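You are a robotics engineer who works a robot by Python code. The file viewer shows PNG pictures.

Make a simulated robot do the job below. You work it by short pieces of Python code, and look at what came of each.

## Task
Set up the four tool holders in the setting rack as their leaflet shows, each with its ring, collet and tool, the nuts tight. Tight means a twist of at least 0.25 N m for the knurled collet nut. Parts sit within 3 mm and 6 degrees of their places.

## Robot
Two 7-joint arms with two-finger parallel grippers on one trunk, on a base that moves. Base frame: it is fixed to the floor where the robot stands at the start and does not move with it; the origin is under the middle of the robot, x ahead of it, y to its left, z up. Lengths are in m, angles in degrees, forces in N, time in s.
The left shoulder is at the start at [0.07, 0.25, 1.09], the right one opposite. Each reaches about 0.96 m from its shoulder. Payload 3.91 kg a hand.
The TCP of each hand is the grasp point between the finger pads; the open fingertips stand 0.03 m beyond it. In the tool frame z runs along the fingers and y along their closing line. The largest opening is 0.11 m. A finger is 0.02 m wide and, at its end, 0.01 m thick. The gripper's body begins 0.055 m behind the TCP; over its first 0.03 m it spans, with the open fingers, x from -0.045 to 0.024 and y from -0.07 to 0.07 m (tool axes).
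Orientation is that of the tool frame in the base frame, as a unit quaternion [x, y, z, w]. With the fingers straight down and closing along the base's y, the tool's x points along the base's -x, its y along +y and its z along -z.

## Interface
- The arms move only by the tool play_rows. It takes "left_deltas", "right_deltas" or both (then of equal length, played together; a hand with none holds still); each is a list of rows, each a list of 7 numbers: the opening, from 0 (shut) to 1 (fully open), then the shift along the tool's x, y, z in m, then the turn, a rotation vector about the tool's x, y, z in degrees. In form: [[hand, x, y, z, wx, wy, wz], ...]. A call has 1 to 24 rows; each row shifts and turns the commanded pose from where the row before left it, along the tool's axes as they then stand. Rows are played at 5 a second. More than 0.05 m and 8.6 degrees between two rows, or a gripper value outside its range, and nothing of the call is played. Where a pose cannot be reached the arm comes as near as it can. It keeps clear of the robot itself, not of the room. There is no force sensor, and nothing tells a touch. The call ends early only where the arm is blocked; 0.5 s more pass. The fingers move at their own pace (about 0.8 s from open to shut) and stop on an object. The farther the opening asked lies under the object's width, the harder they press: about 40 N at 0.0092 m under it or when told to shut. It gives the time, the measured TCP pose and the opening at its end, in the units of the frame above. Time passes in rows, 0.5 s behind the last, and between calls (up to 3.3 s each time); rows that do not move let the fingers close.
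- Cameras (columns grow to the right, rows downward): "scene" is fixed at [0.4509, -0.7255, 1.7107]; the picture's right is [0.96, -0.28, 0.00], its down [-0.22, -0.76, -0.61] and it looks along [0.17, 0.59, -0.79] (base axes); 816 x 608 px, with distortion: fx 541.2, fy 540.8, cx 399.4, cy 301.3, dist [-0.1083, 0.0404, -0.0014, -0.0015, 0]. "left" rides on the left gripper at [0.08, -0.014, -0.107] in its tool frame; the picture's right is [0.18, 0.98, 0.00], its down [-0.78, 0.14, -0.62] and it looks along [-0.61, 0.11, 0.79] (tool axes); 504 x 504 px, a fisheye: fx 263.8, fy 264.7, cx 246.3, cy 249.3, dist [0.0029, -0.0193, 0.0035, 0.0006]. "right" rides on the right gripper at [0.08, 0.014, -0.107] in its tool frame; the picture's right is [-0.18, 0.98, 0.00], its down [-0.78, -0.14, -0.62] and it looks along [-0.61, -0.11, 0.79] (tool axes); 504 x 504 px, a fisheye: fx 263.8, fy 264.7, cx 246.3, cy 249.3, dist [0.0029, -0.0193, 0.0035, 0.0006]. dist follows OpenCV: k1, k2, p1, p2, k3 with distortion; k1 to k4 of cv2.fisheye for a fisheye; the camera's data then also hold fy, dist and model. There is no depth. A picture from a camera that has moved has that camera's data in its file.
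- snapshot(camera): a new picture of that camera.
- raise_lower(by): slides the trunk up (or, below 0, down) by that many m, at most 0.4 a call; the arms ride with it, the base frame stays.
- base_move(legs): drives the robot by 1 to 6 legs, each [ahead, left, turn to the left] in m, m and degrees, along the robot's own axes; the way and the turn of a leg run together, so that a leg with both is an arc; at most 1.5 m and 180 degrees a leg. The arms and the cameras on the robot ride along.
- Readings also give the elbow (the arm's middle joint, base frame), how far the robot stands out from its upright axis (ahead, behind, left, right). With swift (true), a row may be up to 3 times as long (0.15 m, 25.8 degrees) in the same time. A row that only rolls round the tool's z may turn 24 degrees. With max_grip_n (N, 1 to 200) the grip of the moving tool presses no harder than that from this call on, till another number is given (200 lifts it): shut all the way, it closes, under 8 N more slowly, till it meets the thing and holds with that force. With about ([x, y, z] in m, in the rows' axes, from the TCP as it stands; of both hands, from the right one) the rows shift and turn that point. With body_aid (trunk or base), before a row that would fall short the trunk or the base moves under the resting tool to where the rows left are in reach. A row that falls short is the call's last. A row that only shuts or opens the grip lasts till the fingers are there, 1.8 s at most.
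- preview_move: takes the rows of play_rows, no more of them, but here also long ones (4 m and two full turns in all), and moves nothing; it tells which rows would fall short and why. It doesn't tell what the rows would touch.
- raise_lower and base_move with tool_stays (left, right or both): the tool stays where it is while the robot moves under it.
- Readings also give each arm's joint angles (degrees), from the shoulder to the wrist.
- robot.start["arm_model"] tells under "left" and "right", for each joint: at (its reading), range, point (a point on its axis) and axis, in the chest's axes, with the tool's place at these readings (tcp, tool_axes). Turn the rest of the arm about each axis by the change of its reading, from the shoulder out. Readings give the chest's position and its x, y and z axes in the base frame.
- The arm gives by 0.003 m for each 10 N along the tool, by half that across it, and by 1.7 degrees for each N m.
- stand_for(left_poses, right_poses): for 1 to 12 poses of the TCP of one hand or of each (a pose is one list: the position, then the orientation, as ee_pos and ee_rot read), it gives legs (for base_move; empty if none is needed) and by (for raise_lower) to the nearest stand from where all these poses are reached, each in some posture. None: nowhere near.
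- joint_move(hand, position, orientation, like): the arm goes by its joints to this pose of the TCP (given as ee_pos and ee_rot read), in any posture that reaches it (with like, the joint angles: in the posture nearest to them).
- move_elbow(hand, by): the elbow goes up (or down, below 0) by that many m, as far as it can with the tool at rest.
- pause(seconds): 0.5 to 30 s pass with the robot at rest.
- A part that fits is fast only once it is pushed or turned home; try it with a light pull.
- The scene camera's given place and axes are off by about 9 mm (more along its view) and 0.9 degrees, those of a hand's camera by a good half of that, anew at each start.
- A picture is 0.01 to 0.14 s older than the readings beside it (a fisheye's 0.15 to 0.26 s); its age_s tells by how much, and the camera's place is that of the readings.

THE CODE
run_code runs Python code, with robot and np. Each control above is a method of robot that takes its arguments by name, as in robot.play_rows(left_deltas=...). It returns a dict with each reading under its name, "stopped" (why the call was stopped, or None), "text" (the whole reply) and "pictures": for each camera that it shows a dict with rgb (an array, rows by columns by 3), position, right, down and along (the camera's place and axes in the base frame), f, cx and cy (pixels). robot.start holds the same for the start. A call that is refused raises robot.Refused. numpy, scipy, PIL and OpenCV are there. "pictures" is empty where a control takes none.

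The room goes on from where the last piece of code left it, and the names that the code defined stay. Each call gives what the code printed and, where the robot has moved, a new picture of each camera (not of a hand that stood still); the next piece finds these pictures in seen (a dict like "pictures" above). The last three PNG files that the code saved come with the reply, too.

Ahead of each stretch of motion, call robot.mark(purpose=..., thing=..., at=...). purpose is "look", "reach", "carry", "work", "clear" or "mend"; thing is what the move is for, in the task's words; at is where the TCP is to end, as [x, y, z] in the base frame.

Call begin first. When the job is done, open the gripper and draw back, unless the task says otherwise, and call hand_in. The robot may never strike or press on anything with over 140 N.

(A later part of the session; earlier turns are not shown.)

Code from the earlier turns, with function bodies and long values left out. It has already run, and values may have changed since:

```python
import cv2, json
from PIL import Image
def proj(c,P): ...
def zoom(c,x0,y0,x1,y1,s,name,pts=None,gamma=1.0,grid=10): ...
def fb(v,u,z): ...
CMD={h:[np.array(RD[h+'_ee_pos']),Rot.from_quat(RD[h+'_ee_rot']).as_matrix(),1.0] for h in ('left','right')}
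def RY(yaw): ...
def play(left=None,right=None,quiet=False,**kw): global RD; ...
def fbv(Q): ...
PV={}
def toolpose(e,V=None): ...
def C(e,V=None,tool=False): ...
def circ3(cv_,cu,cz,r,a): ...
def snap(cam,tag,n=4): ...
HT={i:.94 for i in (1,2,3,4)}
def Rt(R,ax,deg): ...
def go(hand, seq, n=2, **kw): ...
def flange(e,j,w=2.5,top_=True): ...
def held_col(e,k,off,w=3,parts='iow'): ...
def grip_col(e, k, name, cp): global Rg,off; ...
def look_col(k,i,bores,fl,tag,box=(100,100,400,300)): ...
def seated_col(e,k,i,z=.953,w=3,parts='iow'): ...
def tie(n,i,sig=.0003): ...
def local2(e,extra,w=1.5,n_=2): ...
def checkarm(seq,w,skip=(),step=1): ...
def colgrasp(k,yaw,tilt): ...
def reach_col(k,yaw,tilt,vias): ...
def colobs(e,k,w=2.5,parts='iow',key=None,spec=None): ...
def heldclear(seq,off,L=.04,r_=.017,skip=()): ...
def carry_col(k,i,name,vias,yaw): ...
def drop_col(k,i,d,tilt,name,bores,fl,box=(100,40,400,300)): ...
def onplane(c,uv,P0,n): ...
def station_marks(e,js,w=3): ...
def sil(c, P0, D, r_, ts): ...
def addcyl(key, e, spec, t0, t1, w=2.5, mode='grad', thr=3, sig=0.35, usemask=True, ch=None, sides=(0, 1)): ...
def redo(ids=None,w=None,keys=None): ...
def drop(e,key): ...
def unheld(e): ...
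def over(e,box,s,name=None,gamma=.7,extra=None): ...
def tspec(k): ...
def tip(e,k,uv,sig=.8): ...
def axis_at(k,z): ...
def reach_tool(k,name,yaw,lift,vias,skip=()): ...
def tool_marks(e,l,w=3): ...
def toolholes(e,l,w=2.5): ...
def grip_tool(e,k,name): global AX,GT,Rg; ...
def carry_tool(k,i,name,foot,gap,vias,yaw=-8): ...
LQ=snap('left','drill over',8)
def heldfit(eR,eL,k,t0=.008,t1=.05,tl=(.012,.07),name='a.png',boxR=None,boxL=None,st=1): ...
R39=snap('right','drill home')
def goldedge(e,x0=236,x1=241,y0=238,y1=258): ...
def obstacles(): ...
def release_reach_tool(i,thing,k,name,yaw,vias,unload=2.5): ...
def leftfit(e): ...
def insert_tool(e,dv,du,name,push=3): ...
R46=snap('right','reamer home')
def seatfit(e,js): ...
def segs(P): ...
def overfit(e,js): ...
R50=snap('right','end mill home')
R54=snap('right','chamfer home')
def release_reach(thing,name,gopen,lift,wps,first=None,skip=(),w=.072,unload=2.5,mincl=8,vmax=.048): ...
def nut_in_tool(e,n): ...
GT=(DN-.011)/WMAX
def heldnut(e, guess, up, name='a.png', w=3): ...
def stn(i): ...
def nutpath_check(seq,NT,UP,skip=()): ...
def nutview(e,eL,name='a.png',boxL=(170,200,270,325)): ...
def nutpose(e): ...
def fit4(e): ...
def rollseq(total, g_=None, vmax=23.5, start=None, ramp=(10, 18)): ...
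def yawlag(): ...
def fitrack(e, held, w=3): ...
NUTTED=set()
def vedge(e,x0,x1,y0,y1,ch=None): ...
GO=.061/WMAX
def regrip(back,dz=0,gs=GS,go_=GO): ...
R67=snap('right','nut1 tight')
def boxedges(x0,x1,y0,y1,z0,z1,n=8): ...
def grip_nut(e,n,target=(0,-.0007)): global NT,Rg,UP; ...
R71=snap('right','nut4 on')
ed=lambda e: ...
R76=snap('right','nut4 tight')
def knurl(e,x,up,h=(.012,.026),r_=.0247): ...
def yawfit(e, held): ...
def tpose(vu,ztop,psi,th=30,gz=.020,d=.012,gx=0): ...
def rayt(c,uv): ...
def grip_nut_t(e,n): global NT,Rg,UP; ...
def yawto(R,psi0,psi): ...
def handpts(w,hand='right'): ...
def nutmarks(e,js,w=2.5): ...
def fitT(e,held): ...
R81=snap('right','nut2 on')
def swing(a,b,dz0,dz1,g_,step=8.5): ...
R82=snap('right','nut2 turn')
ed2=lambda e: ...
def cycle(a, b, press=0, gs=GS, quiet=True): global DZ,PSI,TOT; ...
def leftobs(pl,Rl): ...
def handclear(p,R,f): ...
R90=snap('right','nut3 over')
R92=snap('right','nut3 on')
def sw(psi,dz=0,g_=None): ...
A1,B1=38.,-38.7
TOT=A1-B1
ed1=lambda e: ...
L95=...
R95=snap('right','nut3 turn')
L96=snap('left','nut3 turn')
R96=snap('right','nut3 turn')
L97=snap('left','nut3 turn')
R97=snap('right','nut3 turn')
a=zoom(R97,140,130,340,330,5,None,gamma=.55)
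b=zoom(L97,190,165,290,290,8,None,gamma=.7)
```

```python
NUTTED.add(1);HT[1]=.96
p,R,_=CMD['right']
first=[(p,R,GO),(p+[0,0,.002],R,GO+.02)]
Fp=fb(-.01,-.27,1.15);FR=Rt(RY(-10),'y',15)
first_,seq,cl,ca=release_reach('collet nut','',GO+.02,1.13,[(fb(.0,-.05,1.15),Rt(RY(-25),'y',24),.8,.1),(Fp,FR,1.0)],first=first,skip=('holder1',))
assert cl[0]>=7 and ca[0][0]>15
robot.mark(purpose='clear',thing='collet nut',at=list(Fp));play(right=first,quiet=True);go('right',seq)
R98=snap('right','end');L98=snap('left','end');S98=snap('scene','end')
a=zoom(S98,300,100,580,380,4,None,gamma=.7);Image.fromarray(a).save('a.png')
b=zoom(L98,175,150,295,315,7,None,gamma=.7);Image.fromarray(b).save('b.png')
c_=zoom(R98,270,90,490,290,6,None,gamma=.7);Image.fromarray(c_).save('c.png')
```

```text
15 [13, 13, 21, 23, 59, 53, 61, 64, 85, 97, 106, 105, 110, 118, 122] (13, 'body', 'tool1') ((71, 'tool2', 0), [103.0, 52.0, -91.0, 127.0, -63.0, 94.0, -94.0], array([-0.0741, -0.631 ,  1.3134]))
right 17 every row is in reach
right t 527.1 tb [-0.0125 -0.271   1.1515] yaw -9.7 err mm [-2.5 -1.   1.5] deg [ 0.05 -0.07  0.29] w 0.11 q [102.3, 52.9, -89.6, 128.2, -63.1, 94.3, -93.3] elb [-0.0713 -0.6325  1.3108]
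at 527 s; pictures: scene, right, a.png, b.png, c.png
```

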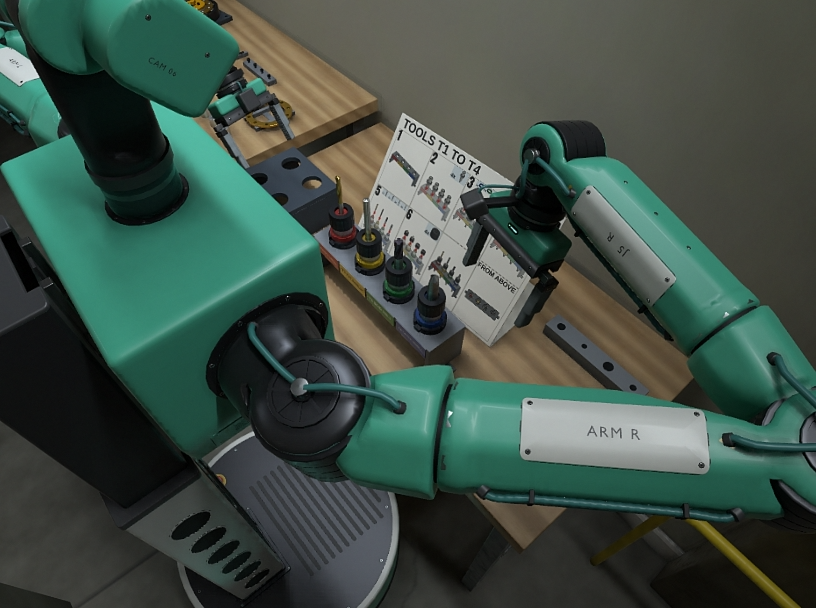

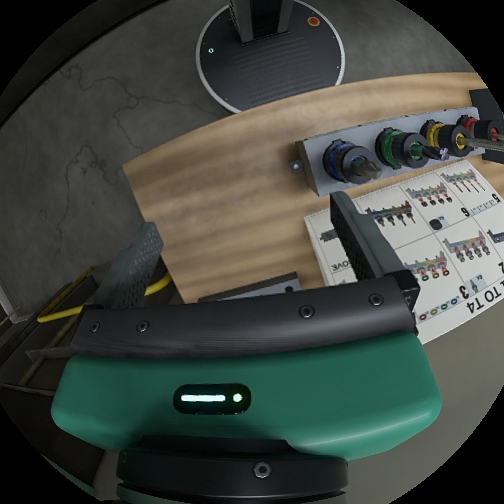

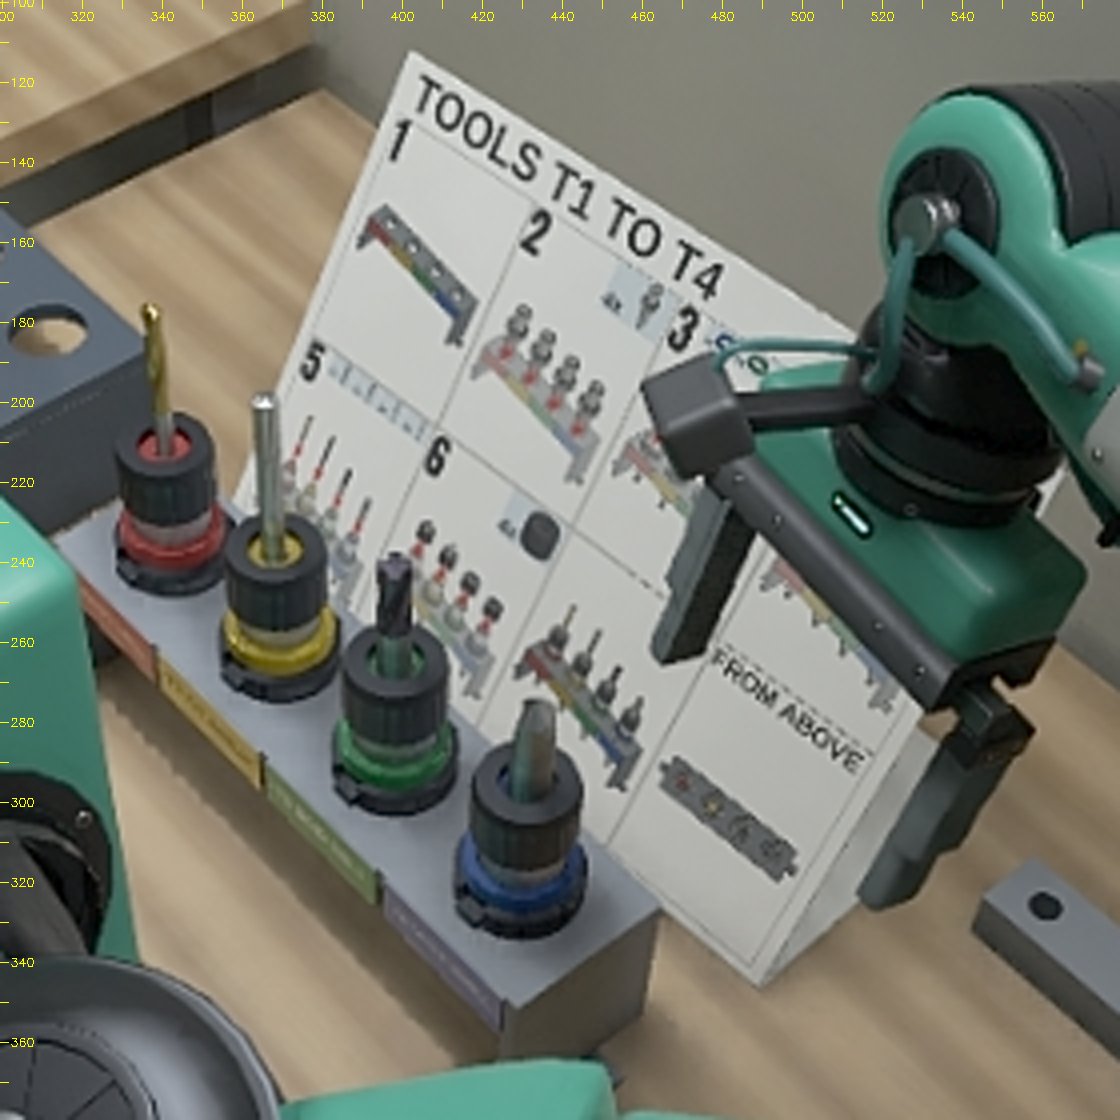

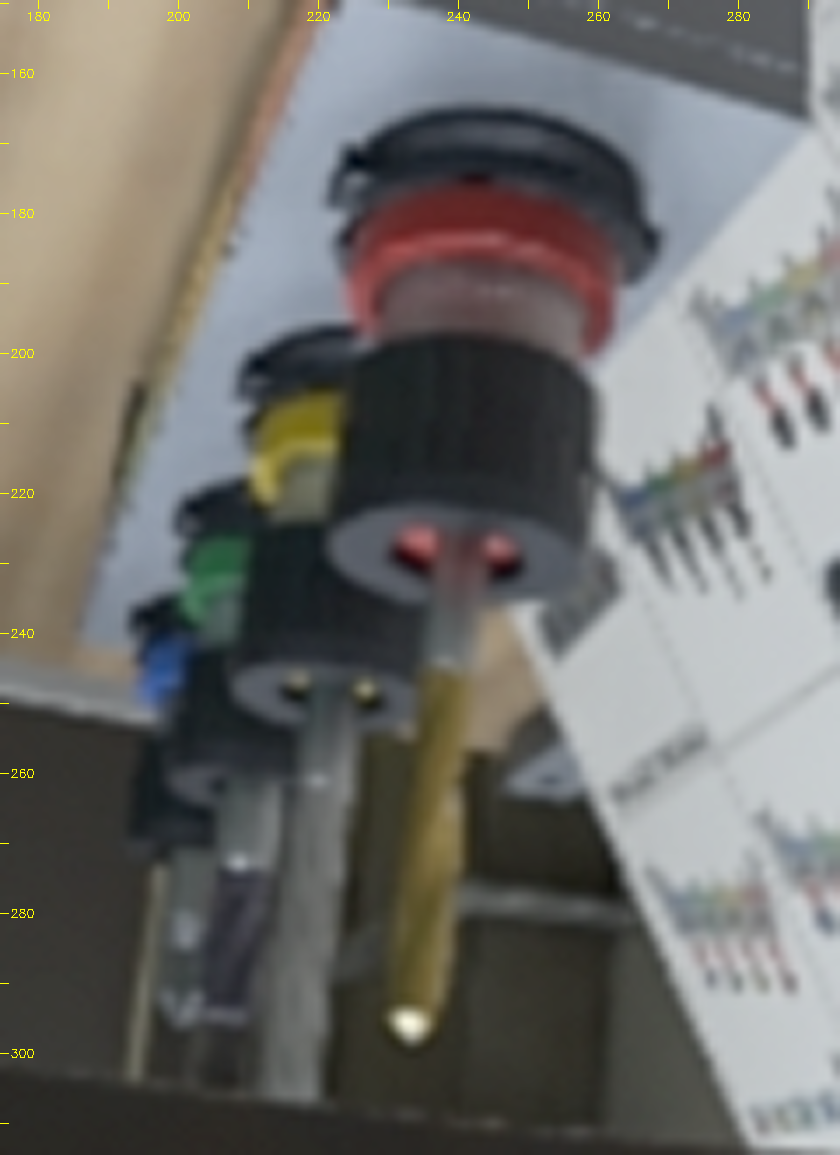

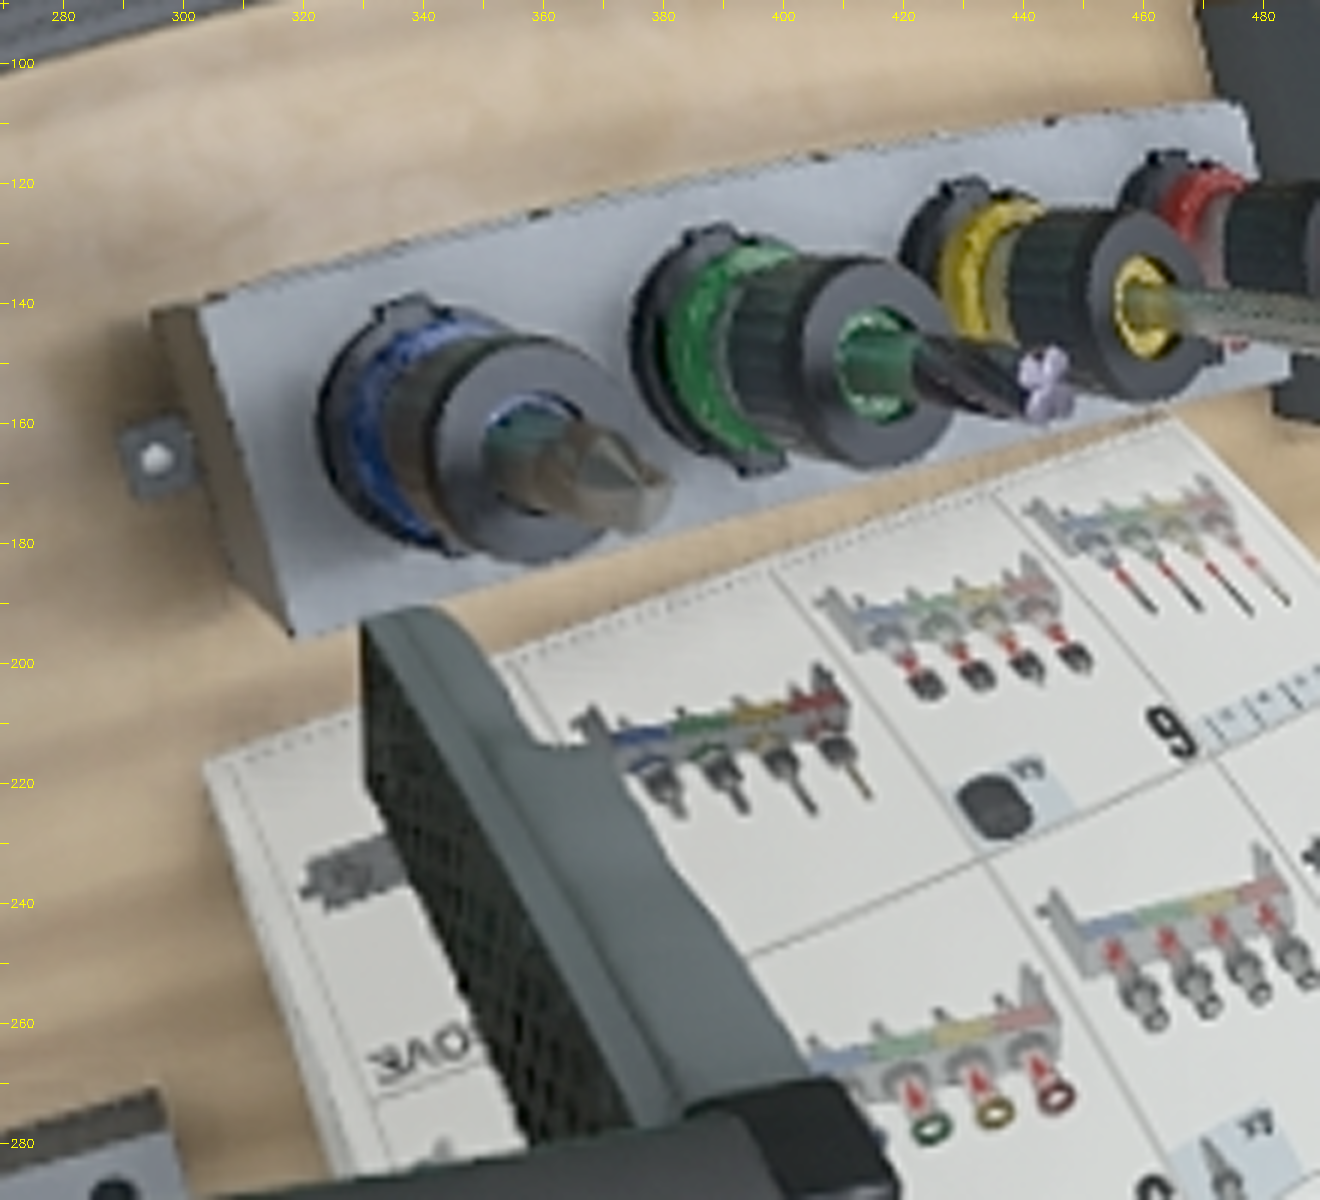

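```python
def rect(e,j,z,half=.045,n=360,gamma=.55):
    t=np.linspace(half,-half,n);V,U=np.meshgrid(t,t,indexing='ij');P=np.c_[V.ravel()+stn(j)[0],U.ravel()+stn(j)[1],np.full(n*n,z)]
    uv=proj(C(e),fbv(P)).reshape(n,n,2).astype(np.float32);im=cv2.remap(e['rgb'],uv[...,0],uv[...,1],cv2.INTER_CUBIC);im=(255*(im/255.)**gamma).astype(np.uint8).copy()
    for a in (-20,-10,0,10,20):
        for s in (0,180):
            d=np.array([-np.sin(np.radians(a+s)),-np.cos(np.radians(a+s))]);cv2.line(im,tuple((n/2+d*n*.43).astype(int).tolist()),tuple((n/2+d*n*.5).astype(int).tolist()),(255,255,0),1)
    return im
z=PV['zfl'];print(z,PV['rfl'])
rows=[[rect(R39,1,z),rect(R46,2,z),rect(R50,3,z),rect(R54,4,z)],[rect(R82,1,z),rect(R92,2,z),rect(R81,3,z),rect(R71,4,z)],[rect(R97,1,z),rect(R90,2,z),rect(R76,3,z),rect(R67,4,z)]]
Image.fromarray(np.vstack([np.hstack(r) for r in rows])).save('a.png')
# final heights in the left view
pL,RL=toolpose(LQ);leftfit(L98);flange(L98,1,w=2,top_=False);flange(L98,2,w=2,top_=False)
pts=[]
for j in (1,2,3,4): pts.append(proj(C(L98),fbv(circ3(*stn(j),.9592,PV['rnuto'],np.linspace(0,6.28,40)))))
pts.append(proj(C(L98),fbv([[*stn(j),z_] for j,z_ in ((1,1.0434),(2,1.052),(3,1.020),(4,1.012))])))
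b=zoom(L98,180,185,280,315,8,None,pts=np.vstack(pts),gamma=.7)
pts=[proj(C(S98),fbv(circ3(*stn(j),.9592,PV['rnuto'],np.linspace(0,6.28,24)))) for j in (1,2,3,4)]+[proj(C(S98),fbv([[*stn(j),z_] for j,z_ in ((1,1.0434),(2,1.052),(3,1.020),(4,1.012))]))]
a=zoom(S98,315,168,465,341,6,None,pts=np.vstack(pts),gamma=.7)
Image.fromarray(np.hstack([a,b[:a.shape[0]]])).save('b.png')
```

```text
0.8960676397933178 0.031146675497686255
at 527 s; pictures: a.png, b.png
```

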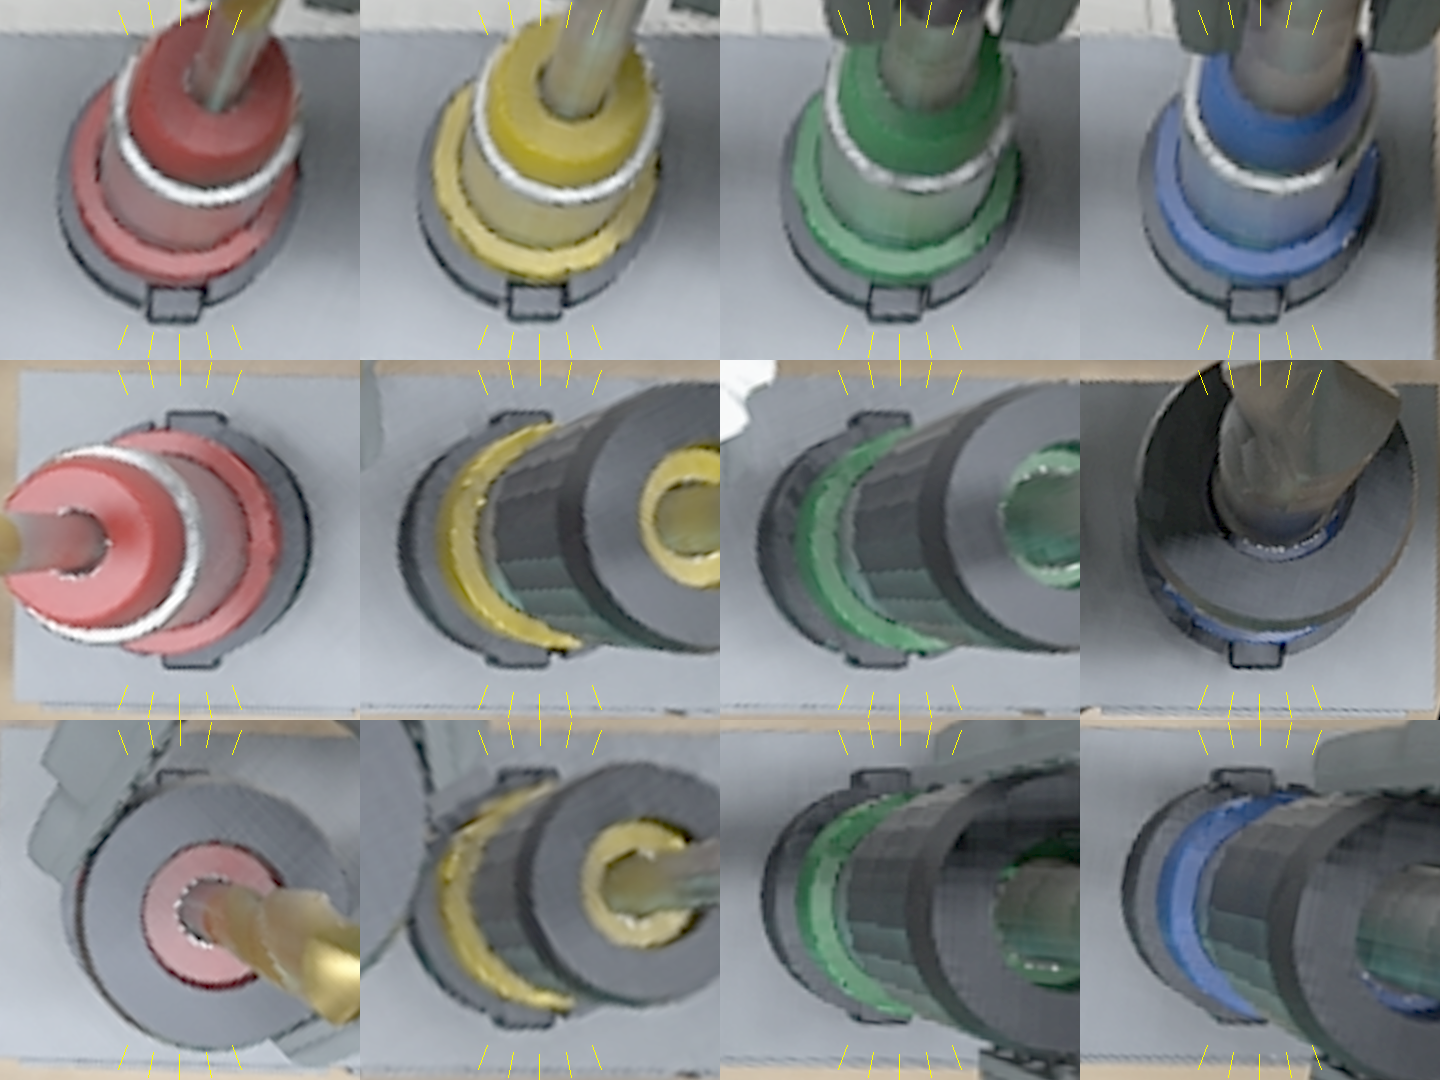

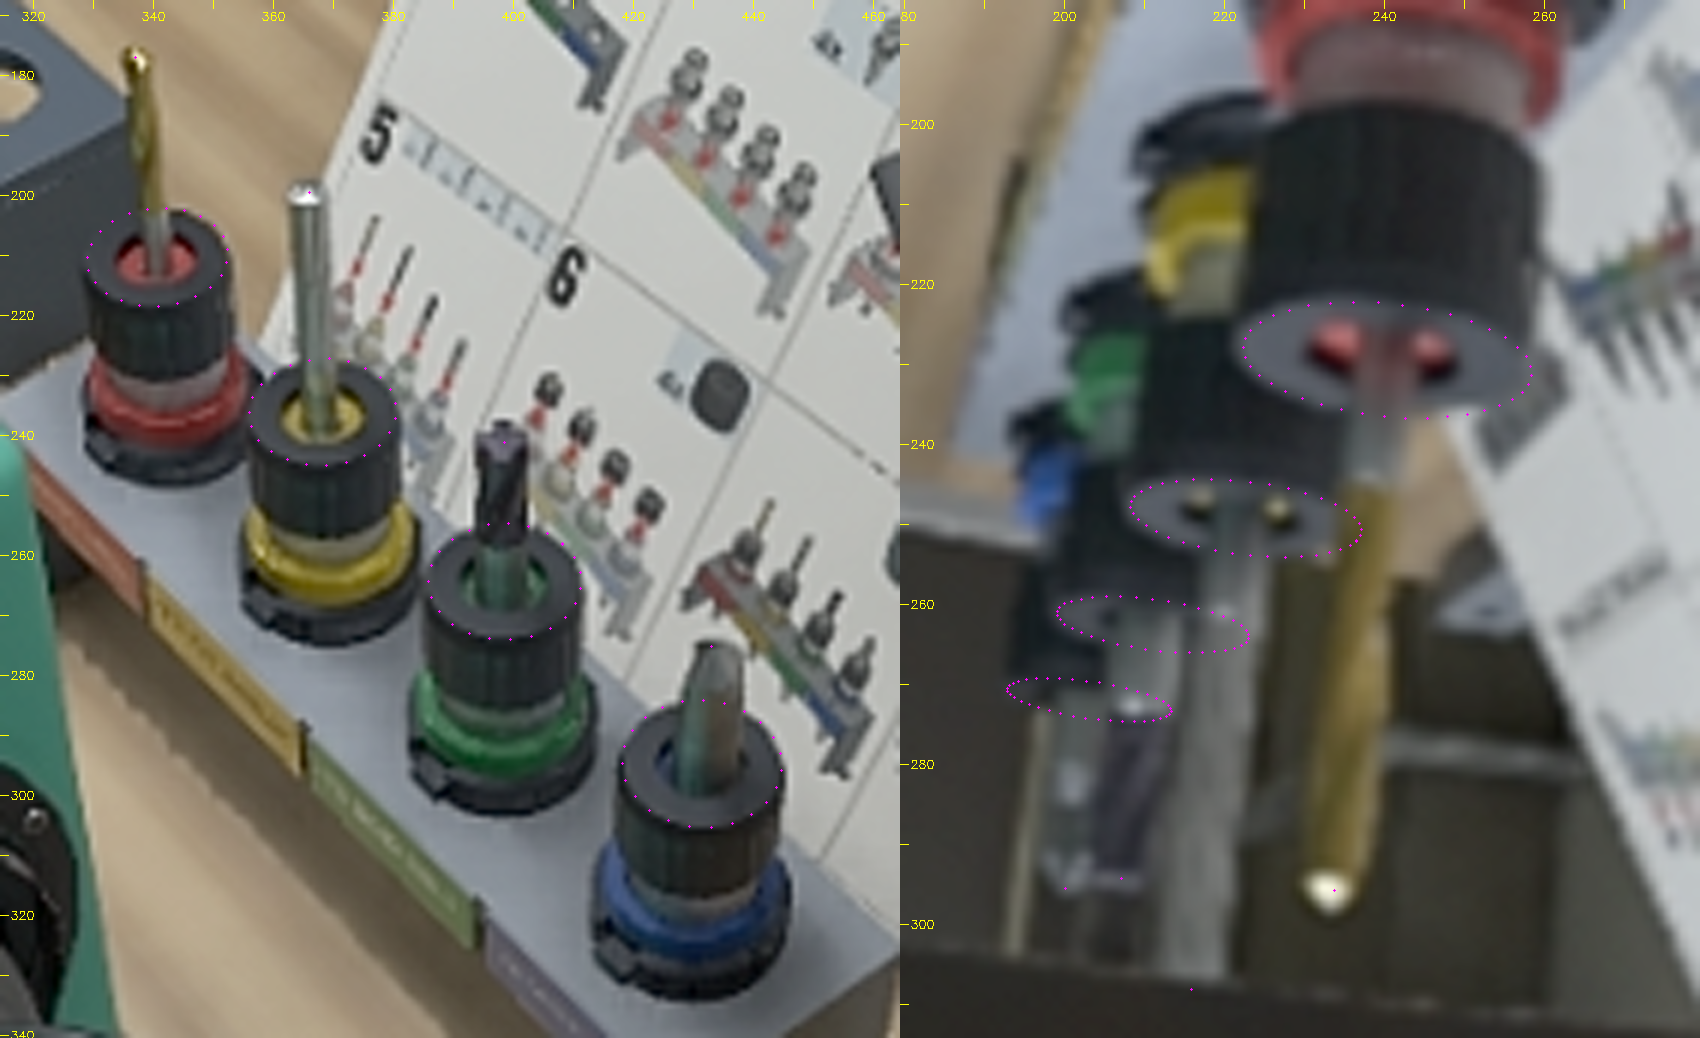

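Request:
hand_in()

```text
Handed in.
```

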